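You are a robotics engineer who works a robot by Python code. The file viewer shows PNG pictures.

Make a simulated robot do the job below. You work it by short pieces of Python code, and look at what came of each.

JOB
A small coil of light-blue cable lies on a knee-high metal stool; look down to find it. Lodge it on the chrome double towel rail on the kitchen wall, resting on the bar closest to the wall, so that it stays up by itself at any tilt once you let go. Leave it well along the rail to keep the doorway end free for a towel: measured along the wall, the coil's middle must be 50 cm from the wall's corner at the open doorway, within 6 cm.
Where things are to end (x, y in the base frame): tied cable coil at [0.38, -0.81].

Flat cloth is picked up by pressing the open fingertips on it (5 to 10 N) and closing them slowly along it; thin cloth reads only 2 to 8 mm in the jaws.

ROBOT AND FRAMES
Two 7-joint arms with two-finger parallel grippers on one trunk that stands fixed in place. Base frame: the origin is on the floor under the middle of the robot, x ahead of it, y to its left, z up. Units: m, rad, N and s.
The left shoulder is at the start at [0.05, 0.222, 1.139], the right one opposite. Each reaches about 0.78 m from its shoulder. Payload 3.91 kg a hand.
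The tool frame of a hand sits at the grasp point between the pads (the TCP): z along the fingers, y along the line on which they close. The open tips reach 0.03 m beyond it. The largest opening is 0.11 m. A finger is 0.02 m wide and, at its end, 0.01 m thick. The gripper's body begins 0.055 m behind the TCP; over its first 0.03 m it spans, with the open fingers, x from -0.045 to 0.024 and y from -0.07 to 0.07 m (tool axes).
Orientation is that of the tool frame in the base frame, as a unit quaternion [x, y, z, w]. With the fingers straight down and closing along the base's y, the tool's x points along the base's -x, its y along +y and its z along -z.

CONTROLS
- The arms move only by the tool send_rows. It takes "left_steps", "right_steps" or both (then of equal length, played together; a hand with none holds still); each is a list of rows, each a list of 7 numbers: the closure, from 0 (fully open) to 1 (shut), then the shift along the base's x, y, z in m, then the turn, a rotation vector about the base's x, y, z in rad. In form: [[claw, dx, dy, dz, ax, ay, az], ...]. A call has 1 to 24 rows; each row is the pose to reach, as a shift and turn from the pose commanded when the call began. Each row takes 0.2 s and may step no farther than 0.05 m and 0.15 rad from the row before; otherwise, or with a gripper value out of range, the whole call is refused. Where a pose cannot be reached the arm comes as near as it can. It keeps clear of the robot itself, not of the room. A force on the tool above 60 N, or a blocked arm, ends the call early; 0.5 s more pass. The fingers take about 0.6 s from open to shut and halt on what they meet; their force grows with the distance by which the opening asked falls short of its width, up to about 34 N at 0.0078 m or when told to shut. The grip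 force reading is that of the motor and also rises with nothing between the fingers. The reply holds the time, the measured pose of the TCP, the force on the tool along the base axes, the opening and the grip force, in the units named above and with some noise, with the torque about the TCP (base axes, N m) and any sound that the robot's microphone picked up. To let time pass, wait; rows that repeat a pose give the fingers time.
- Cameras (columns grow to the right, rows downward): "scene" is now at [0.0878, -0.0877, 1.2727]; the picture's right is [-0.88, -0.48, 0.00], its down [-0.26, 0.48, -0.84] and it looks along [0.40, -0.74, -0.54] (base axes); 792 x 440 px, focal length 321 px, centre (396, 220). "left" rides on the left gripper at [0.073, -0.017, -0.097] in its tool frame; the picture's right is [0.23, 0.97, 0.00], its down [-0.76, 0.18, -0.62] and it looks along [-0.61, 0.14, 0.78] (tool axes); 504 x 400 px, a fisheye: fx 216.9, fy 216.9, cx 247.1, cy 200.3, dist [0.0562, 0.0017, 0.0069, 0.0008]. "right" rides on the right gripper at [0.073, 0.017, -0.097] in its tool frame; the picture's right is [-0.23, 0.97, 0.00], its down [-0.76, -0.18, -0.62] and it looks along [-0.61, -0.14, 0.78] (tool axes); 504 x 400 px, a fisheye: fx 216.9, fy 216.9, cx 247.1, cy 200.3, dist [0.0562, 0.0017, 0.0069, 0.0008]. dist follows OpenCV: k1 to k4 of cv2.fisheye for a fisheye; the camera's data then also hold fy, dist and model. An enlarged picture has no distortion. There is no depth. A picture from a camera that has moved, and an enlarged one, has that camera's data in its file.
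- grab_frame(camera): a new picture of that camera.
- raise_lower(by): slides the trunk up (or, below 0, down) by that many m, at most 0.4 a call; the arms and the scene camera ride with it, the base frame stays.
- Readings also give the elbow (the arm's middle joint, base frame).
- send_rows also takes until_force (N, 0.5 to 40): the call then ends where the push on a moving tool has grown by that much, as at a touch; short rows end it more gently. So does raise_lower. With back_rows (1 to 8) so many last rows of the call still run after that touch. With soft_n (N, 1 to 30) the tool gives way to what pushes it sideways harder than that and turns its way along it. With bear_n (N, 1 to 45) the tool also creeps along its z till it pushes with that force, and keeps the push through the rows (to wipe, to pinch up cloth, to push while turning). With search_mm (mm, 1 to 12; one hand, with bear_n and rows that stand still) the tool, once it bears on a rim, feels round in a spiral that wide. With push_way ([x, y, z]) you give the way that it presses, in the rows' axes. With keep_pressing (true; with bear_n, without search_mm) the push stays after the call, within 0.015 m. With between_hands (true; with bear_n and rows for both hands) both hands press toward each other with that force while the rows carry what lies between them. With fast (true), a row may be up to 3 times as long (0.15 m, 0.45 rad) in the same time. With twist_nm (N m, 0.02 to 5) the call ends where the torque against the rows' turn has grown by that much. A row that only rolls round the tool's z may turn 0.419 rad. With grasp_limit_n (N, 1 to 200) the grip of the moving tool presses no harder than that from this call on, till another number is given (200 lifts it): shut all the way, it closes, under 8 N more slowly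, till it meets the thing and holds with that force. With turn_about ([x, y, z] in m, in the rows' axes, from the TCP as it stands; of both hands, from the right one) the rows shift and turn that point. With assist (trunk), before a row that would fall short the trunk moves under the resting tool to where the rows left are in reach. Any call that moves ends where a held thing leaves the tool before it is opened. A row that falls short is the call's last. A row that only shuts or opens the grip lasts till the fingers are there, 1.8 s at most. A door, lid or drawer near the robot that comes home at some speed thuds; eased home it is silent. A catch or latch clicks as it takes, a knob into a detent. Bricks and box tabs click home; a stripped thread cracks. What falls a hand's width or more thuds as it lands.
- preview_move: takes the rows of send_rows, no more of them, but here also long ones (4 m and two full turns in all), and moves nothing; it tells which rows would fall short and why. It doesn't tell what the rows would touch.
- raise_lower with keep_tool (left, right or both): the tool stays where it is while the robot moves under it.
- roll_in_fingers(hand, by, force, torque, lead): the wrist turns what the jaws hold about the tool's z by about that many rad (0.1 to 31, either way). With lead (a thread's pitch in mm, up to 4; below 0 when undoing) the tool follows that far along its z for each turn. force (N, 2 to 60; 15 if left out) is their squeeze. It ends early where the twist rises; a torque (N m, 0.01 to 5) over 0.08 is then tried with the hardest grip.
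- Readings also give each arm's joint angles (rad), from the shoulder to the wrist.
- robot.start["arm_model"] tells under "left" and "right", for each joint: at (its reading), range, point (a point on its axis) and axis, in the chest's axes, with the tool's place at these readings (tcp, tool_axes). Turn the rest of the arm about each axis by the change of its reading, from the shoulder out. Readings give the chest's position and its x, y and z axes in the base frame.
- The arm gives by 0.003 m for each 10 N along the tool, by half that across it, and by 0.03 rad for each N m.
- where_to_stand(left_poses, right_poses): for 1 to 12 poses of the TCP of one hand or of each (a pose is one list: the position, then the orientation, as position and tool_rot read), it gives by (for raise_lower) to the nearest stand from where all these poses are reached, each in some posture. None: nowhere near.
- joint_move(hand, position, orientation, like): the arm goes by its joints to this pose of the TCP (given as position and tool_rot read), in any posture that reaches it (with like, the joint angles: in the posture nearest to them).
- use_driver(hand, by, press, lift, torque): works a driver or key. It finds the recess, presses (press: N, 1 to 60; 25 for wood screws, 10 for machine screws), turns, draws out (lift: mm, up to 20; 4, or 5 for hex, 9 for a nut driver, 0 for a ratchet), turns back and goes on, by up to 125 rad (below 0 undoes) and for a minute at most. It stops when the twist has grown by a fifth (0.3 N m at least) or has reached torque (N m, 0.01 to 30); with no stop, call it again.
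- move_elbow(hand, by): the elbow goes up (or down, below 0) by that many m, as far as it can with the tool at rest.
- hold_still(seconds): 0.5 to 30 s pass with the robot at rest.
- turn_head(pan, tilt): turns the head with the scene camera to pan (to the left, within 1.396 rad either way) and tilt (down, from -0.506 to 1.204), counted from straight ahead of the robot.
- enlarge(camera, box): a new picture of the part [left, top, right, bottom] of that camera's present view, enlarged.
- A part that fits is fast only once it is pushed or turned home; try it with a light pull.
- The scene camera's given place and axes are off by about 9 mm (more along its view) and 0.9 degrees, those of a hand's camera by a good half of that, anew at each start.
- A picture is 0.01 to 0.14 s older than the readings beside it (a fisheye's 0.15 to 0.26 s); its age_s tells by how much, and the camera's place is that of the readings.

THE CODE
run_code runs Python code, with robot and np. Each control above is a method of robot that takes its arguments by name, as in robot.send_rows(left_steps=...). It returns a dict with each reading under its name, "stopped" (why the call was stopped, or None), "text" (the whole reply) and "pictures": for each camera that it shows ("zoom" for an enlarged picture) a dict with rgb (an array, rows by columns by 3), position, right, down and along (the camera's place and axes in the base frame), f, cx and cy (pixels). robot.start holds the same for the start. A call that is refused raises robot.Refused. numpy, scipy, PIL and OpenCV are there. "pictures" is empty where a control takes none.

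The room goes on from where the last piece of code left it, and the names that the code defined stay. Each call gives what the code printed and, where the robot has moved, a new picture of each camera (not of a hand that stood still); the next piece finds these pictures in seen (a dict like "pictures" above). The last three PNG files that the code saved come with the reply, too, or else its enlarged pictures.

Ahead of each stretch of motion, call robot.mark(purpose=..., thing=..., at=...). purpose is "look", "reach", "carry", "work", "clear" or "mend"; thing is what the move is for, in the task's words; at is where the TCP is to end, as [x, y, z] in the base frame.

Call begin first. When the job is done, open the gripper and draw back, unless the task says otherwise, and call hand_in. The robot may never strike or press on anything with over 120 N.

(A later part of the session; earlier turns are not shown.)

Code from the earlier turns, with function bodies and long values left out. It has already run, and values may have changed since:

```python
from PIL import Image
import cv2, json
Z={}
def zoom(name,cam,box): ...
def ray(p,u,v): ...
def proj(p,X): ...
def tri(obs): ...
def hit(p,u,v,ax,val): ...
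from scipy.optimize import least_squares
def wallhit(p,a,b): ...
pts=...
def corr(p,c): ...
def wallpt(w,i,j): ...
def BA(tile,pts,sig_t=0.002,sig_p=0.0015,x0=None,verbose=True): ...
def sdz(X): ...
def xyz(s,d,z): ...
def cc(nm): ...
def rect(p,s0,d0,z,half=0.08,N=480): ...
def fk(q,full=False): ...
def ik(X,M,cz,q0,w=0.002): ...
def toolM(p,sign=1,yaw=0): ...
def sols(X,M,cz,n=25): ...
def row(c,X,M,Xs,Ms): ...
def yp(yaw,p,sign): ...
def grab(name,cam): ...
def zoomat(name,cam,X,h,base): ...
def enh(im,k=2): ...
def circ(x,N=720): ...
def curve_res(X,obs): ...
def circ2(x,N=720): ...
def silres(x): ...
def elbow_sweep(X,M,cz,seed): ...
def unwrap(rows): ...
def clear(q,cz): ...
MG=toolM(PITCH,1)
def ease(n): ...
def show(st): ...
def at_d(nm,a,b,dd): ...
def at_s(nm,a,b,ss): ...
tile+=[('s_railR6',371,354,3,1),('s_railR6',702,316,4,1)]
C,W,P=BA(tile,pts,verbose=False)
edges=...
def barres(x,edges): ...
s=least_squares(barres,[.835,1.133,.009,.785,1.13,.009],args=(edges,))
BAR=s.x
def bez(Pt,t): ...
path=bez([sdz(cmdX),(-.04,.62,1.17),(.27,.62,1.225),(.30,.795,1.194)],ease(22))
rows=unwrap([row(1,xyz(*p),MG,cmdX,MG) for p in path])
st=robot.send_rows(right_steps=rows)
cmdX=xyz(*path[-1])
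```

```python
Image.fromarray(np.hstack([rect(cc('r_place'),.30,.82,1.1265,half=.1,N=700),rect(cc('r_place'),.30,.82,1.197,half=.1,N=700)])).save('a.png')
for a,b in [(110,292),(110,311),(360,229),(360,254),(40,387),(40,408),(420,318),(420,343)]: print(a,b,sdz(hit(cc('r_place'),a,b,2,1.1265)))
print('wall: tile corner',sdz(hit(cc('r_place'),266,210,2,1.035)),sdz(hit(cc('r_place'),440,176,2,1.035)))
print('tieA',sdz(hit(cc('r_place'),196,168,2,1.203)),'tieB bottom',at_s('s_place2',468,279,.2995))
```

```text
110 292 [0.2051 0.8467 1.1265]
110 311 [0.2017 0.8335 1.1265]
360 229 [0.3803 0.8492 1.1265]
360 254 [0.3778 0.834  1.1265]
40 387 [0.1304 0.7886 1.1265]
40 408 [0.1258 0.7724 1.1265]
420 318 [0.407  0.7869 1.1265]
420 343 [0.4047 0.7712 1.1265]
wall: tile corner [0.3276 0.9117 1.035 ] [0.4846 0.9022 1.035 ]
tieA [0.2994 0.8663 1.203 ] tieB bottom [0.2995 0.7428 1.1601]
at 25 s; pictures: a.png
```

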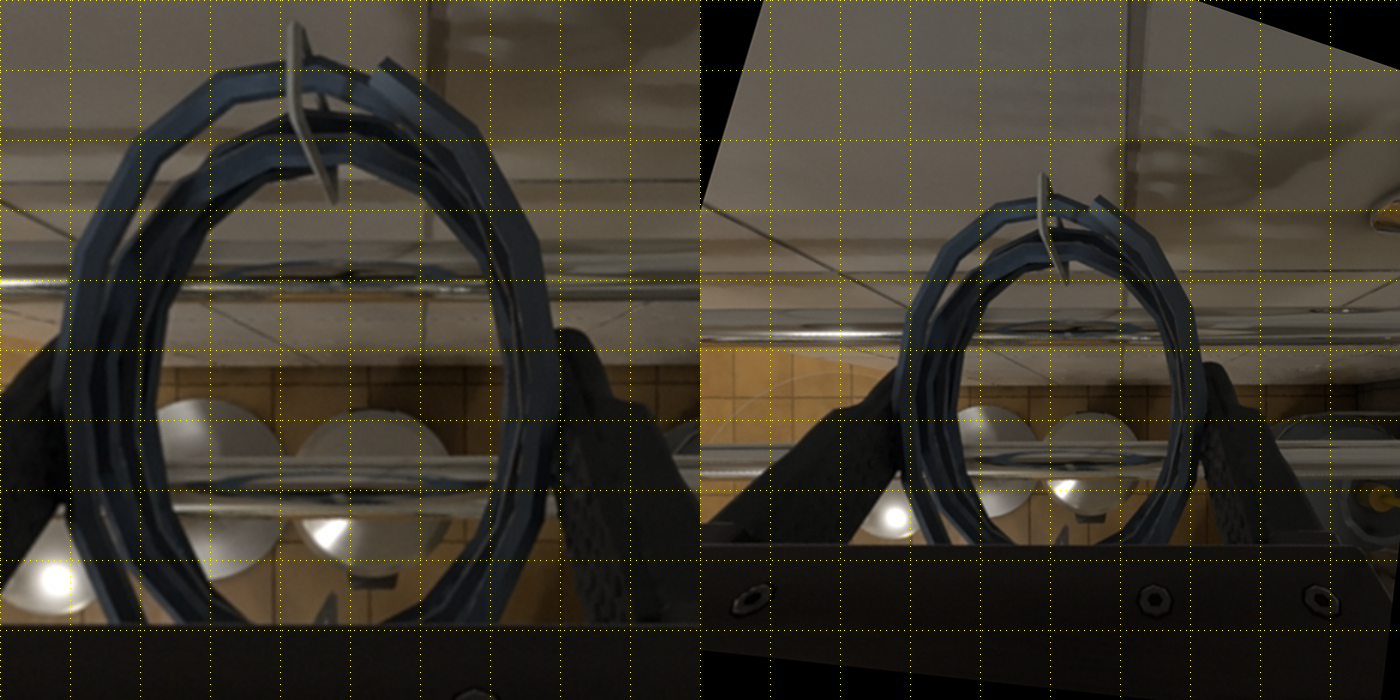

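```python
p0=sdz(cmdX);p1=np.array([.301,.8185,1.183])
path=list(bez([p0,p0+[0,.012,-.001],p1+[0,0,.007],p1],np.linspace(0,1,9)[1:]))+[p1-[0,0,.0014*k] for k in range(1,17)]
rows=unwrap([row(1,xyz(*p),MG,cmdX,MG) for p in path])
print(robot.preview_move(right_steps=rows)['text'])
robot.mark(purpose='carry',thing='coil of light-blue cable',at=[float(v) for v in xyz(.301,.8185,1.172)])
st=robot.send_rows(right_steps=rows,until_force=2.5);show(st)
grab('s8','scene');grab('r8','right')
zoom('r_place8','right',[110,20,390,290]);zoomat('s_place8','scene',xyz(.3,.81,1.16),37,'s8')
```

```text
every row is in reach
t 29.3 stopped stopped in row 21 (right hand): the force on the tool changed by as much as was asked; the commanded pose now lies on the row's line, as far along as the tool got sdz [0.2987 0.8177 1.1681] F [-1.1, 0.6, 0.8] T [0.0, -0.04, 0.05] w 0.0895 gf 11.7 q [-0.4, 1.747, 0.471, 0.777, -1.548, 1.141, 0.079] elbow [0.0922, -0.5122, 1.2773] chest [-0.0011, 0.0, 1.2289]
["right joints allow a turn about the tool's z of: [2.793, -2.967]", 'trunk travel left (down, up): [-0.471, 0.012]', "stopped in row 21 (right hand): the force on the tool changed by as much as was asked; the commanded pose now lies on the row's line, as far along as the tool got"]
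r_place8 1.25 times; it has an f, cx and cy of its own {'position': array([ 0.3583, -0.808 ,  1.2897]), 'right': array([-0.8231, -0.5534, -0.1277]), 'down': array([-0.5653,  0.8198,  0.0913]), 'along': array([ 0.0542,  0.1473, -0.9876]), 'f': 270.1, 'cx': 244.9, 'cy': 348.0, 'age_s': 0.244, 'rgb': (504, 504, 3)}
at 29 s; pictures: scene, right, 104_zoom.png, 105_zoom.png
```

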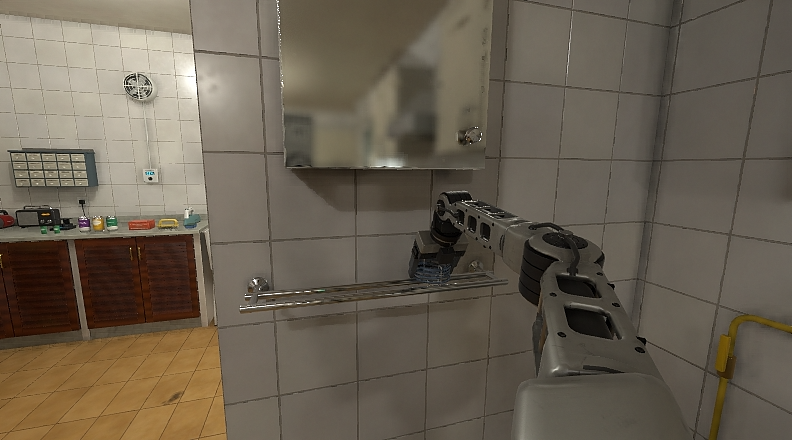

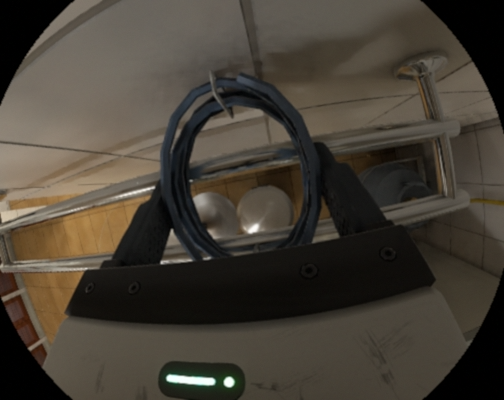

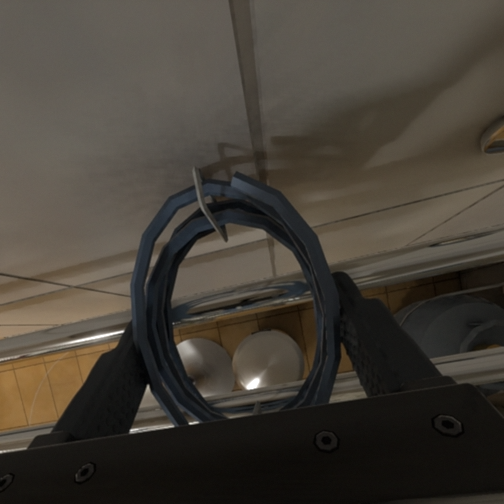

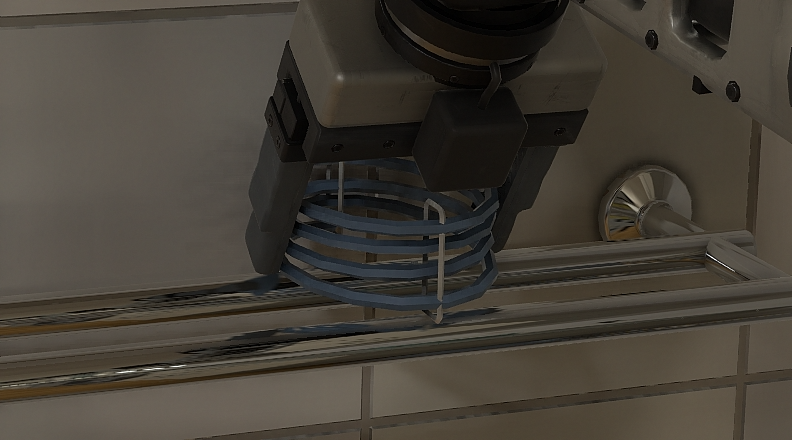

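```python
def oncyl(nm,a,b,c,ra=.0415,rb=.058,far=False):
    o,d=ray(cc(nm),a,b);o=sdz(o);d=sdz(d);D=np.array([1/ra,1/rb]);oo=(o[:2]-c)*D;dd=d[:2]*D
    A_=dd@dd;B_=oo@dd;disc=max(0,B_*B_-A_*(oo@oo-1));return o+d*(-B_+(1 if far else -1)*np.sqrt(disc))/A_
for a,b in [(308,228),(340,245),(375,255),(415,259),(465,261),(505,248),(524,228)]: print(oncyl('s_place2',a,b,np.array([.2995,.8043]))+[0,.0234,-.0242])
print('tie bottom',at_s('s_place8',437,323,.2987),at_d('s_place8',437,323,.770))
for a,b in [(815,348),(740,365),(650,410),(580,470)]: print('stool, lowest turn far side',oncyl('s_coil2',a/2,b/2,np.array([-.1205,.651]),ra=.04,rb=.055,far=True)+[.421,.177,.585])
Image.fromarray(rect(cc('r_place8'),.30,.82,1.132,half=.1,N=700)).save('a.png')
im=Z['s_place8']['rgb'][170:370,220:560].astype(float);Image.fromarray((255*(im/140).clip(0,1)**.8).astype(np.uint8)).resize((1360,800),Image.LANCZOS).save('b.png')
grab('l8','left');zoomat('l_place8','left',xyz(.3,.82,1.15),25,'l8');Image.fromarray(Z['l_place8']['rgb']).save('c.png')
```

```text
[0.258  0.8266 1.1402]
[0.2622 0.8023 1.1407]
[0.2703 0.7865 1.1411]
[0.2818 0.7753 1.1423]
[0.2997 0.7697 1.1417]
[0.3197 0.7771 1.1427]
[0.3351 0.7919 1.1447]
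tie bottom [0.2987 0.7673 1.1341] [0.3    0.77   1.1329]
stool, lowest turn far side [0.2966 0.8827 1.1362]
stool, lowest turn far side [0.2848 0.8786 1.1379]
stool, lowest turn far side [0.2717 0.8662 1.1401]
stool, lowest turn far side [0.2632 0.8478 1.1431]
Traceback (most recent call last):
  File "code29", line 10, in <module>
    grab('l8','left');zoomat('l_place8','left',xyz(.3,.82,1.15),25,'l8');Image.fromarray(Z['l_place8']['rgb']).save('c.png')
                      ~~~~~~^^^^^^^^^^^^^^^^^^^^^^^^^^^^^^^^^^^^^^^^^^^^
  File "code10", line 10, in zoomat
    Z[name]=robot.enlarge(camera=cam,box=box)['pictures']['zoom'];return Z[name]
            ~~~~~~~~~~~~~^^^^^^^^^^^^^^^^^^^^
Refused: -4 is not a number from 0 to 504
at 29 s; pictures: a.png, b.png
```

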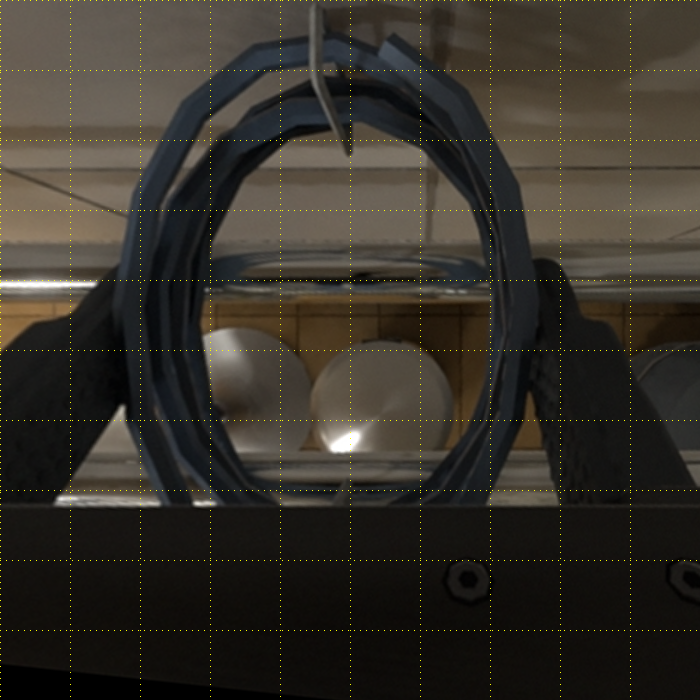

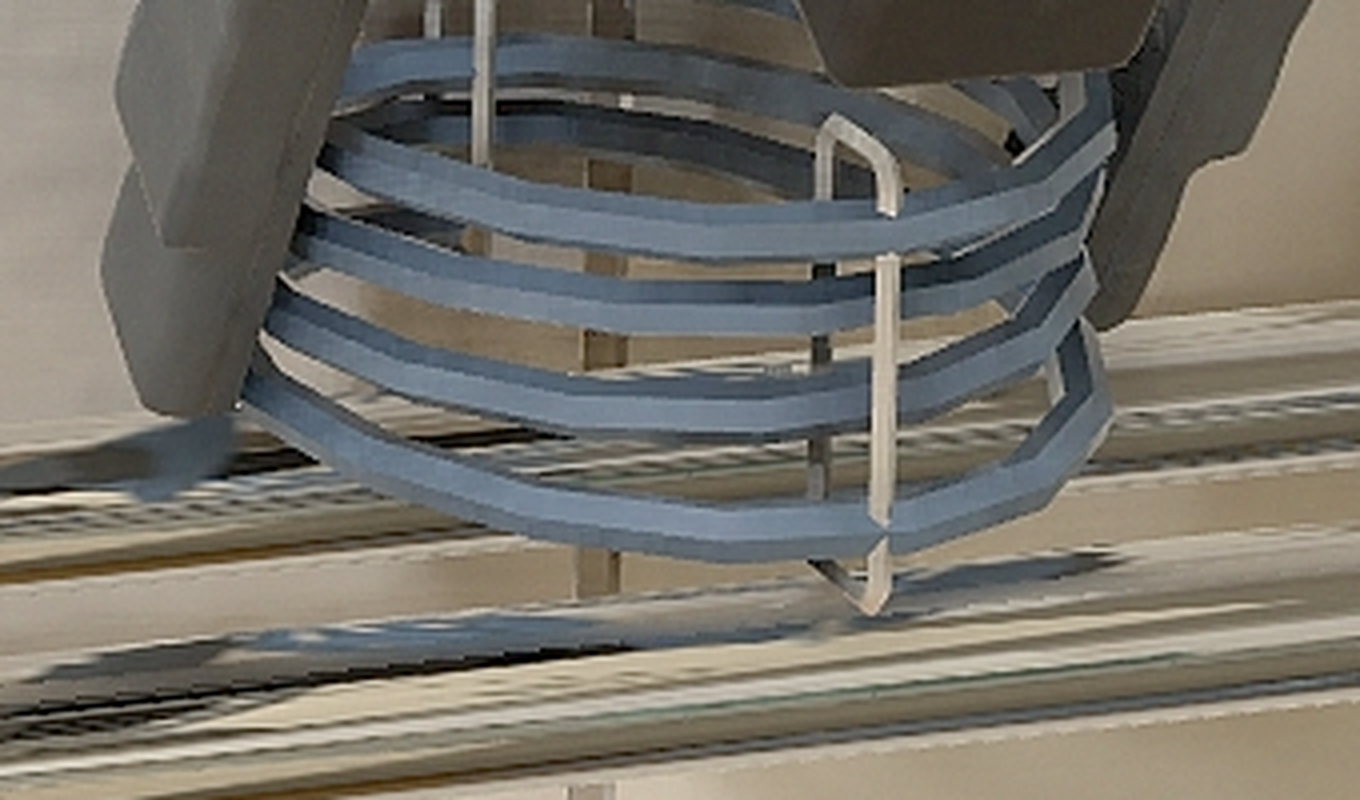

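```python
robot.mark(purpose='clear',thing='coil of light-blue cable',at=[float(v) for v in st['right_position']])
st=robot.send_rows(right_steps=[[c,0,0,0,0,0,0] for c in (0.19,0.15,0.11,0.06,0.0)]);show(st)
grab('s9','scene');grab('r9','right')
zoom('r_place9','right',[110,20,390,290]);zoomat('s_place9','scene',xyz(.3,.81,1.16),37,'s9')
```

```text
t 30.4 stopped None sdz [0.3    0.8181 1.1684] F [-0.1, 0.2, 0.3] T [0.02, -0.01, 0.01] w 0.1101 gf 0.1 q [-0.394, 1.744, 0.471, 0.777, -1.552, 1.143, 0.077] elbow [0.0896, -0.5147, 1.2762] chest [-0.0011, -0.0001, 1.2289]
["right joints allow a turn about the tool's z of: [2.793, -2.967]", 'trunk travel left (down, up): [-0.471, 0.012]']
r_place9 1.25 times; it has an f, cx and cy of its own {'position': array([ 0.3574, -0.8086,  1.2889]), 'right': array([-0.822 , -0.5548, -0.1285]), 'down': array([-0.5668,  0.8188,  0.0906]), 'along': array([ 0.055 ,  0.1473, -0.9876]), 'f': 270.1, 'cx': 244.9, 'cy': 348.0, 'age_s': 0.23, 'rgb': (504, 504, 3)}
at 30 s; pictures: scene, right, 111_zoom.png, 112_zoom.png
```

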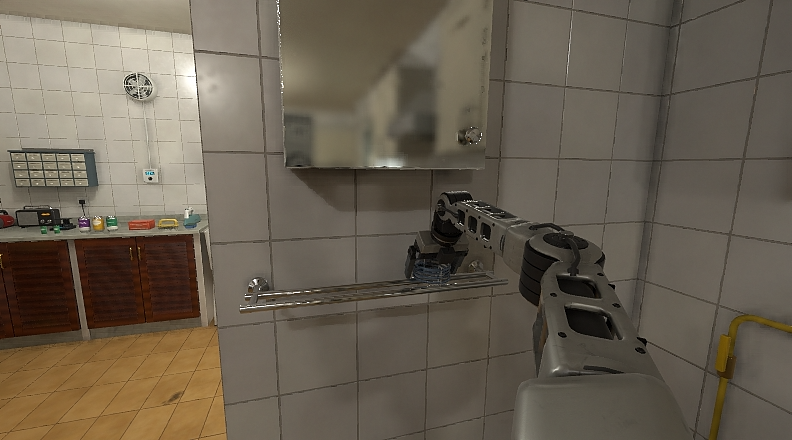

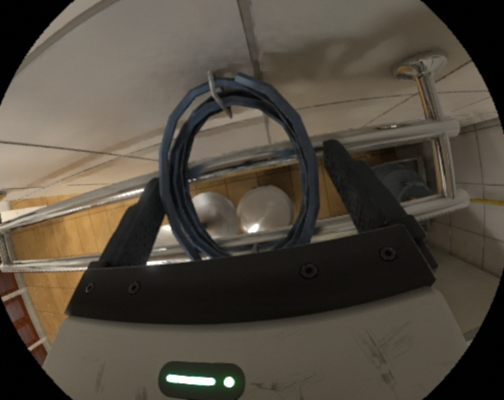

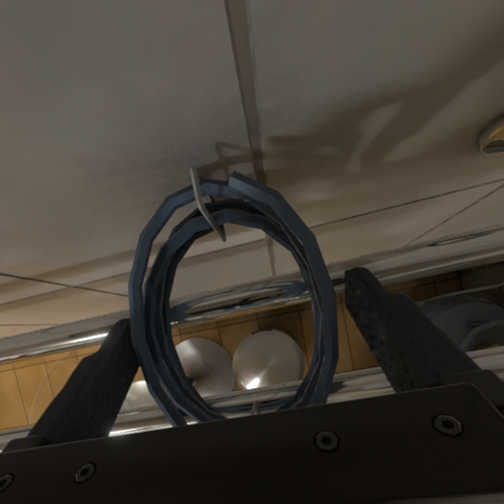

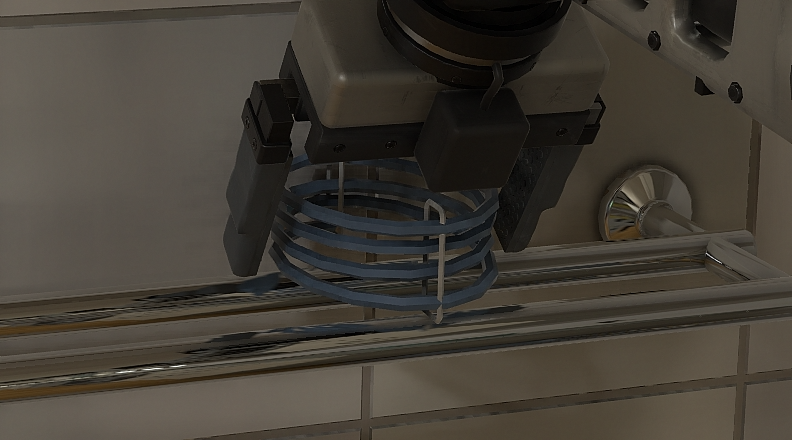

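```python
path=bez([(0,0,0),(0,-.025,.025),(0,-.08,.03),(0,-.18,.03)],ease(11))
rows=[[0.0,*[float(v) for v in xyz(*p)],0,0,0] for p in path]
print(robot.preview_move(right_steps=rows)['text'])
robot.mark(purpose='clear',thing='coil of light-blue cable',at=[float(v) for v in np.array(st['right_position'])+xyz(*path[-1])])
st=robot.send_rows(right_steps=rows);show(st)
grab('s10','scene');grab('r10','right')
zoomat('s_place10','scene',xyz(.3,.81,1.16),37,'s10')
c=xyz(.299,.828,1.157);print('coil middle',c,'from corner',.299+.2005)
```

```text
every row is in reach
t 33.1 stopped None sdz [0.3    0.6369 1.2005] F [0.1, 0.0, 0.9] T [0.0, -0.01, 0.03] w 0.1101 gf 0.2 q [-0.297, 1.126, 1.337, 1.763, -2.262, 1.986, 0.201] elbow [0.0234, -0.4981, 1.1223] chest [-0.0011, -0.0001, 1.2289]
["right joints allow a turn about the tool's z of: [2.793, -3.316]", 'trunk travel left (down, up): [-0.471, 0.012]']
coil middle [ 0.3741 -0.7969  1.157 ] from corner 0.4995
at 33 s; pictures: scene, right, 118_zoom.png
```

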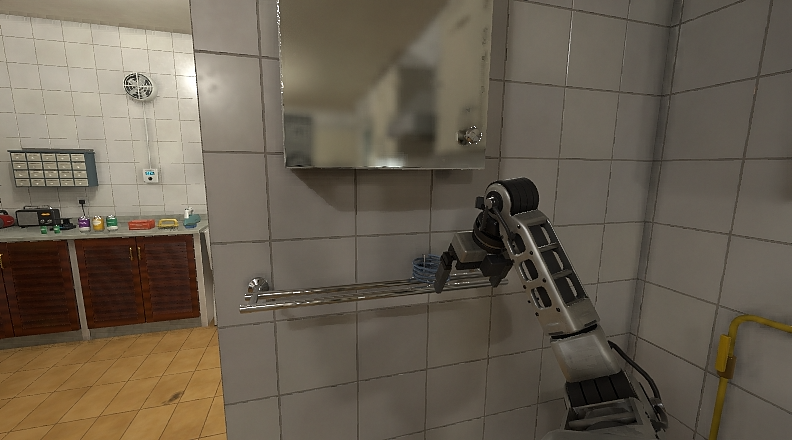

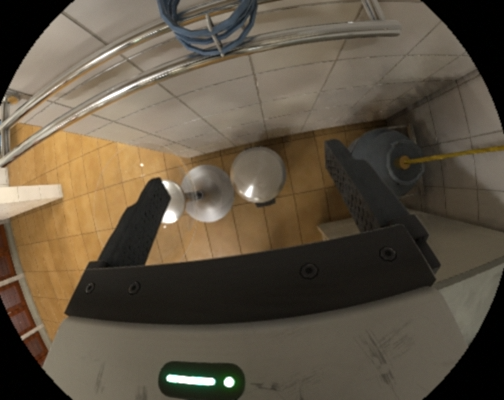

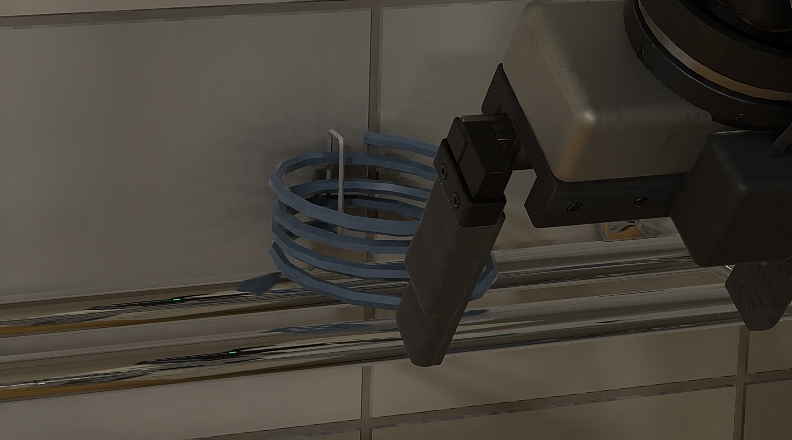

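Request:
hand_in()

```text
Handed in.
```

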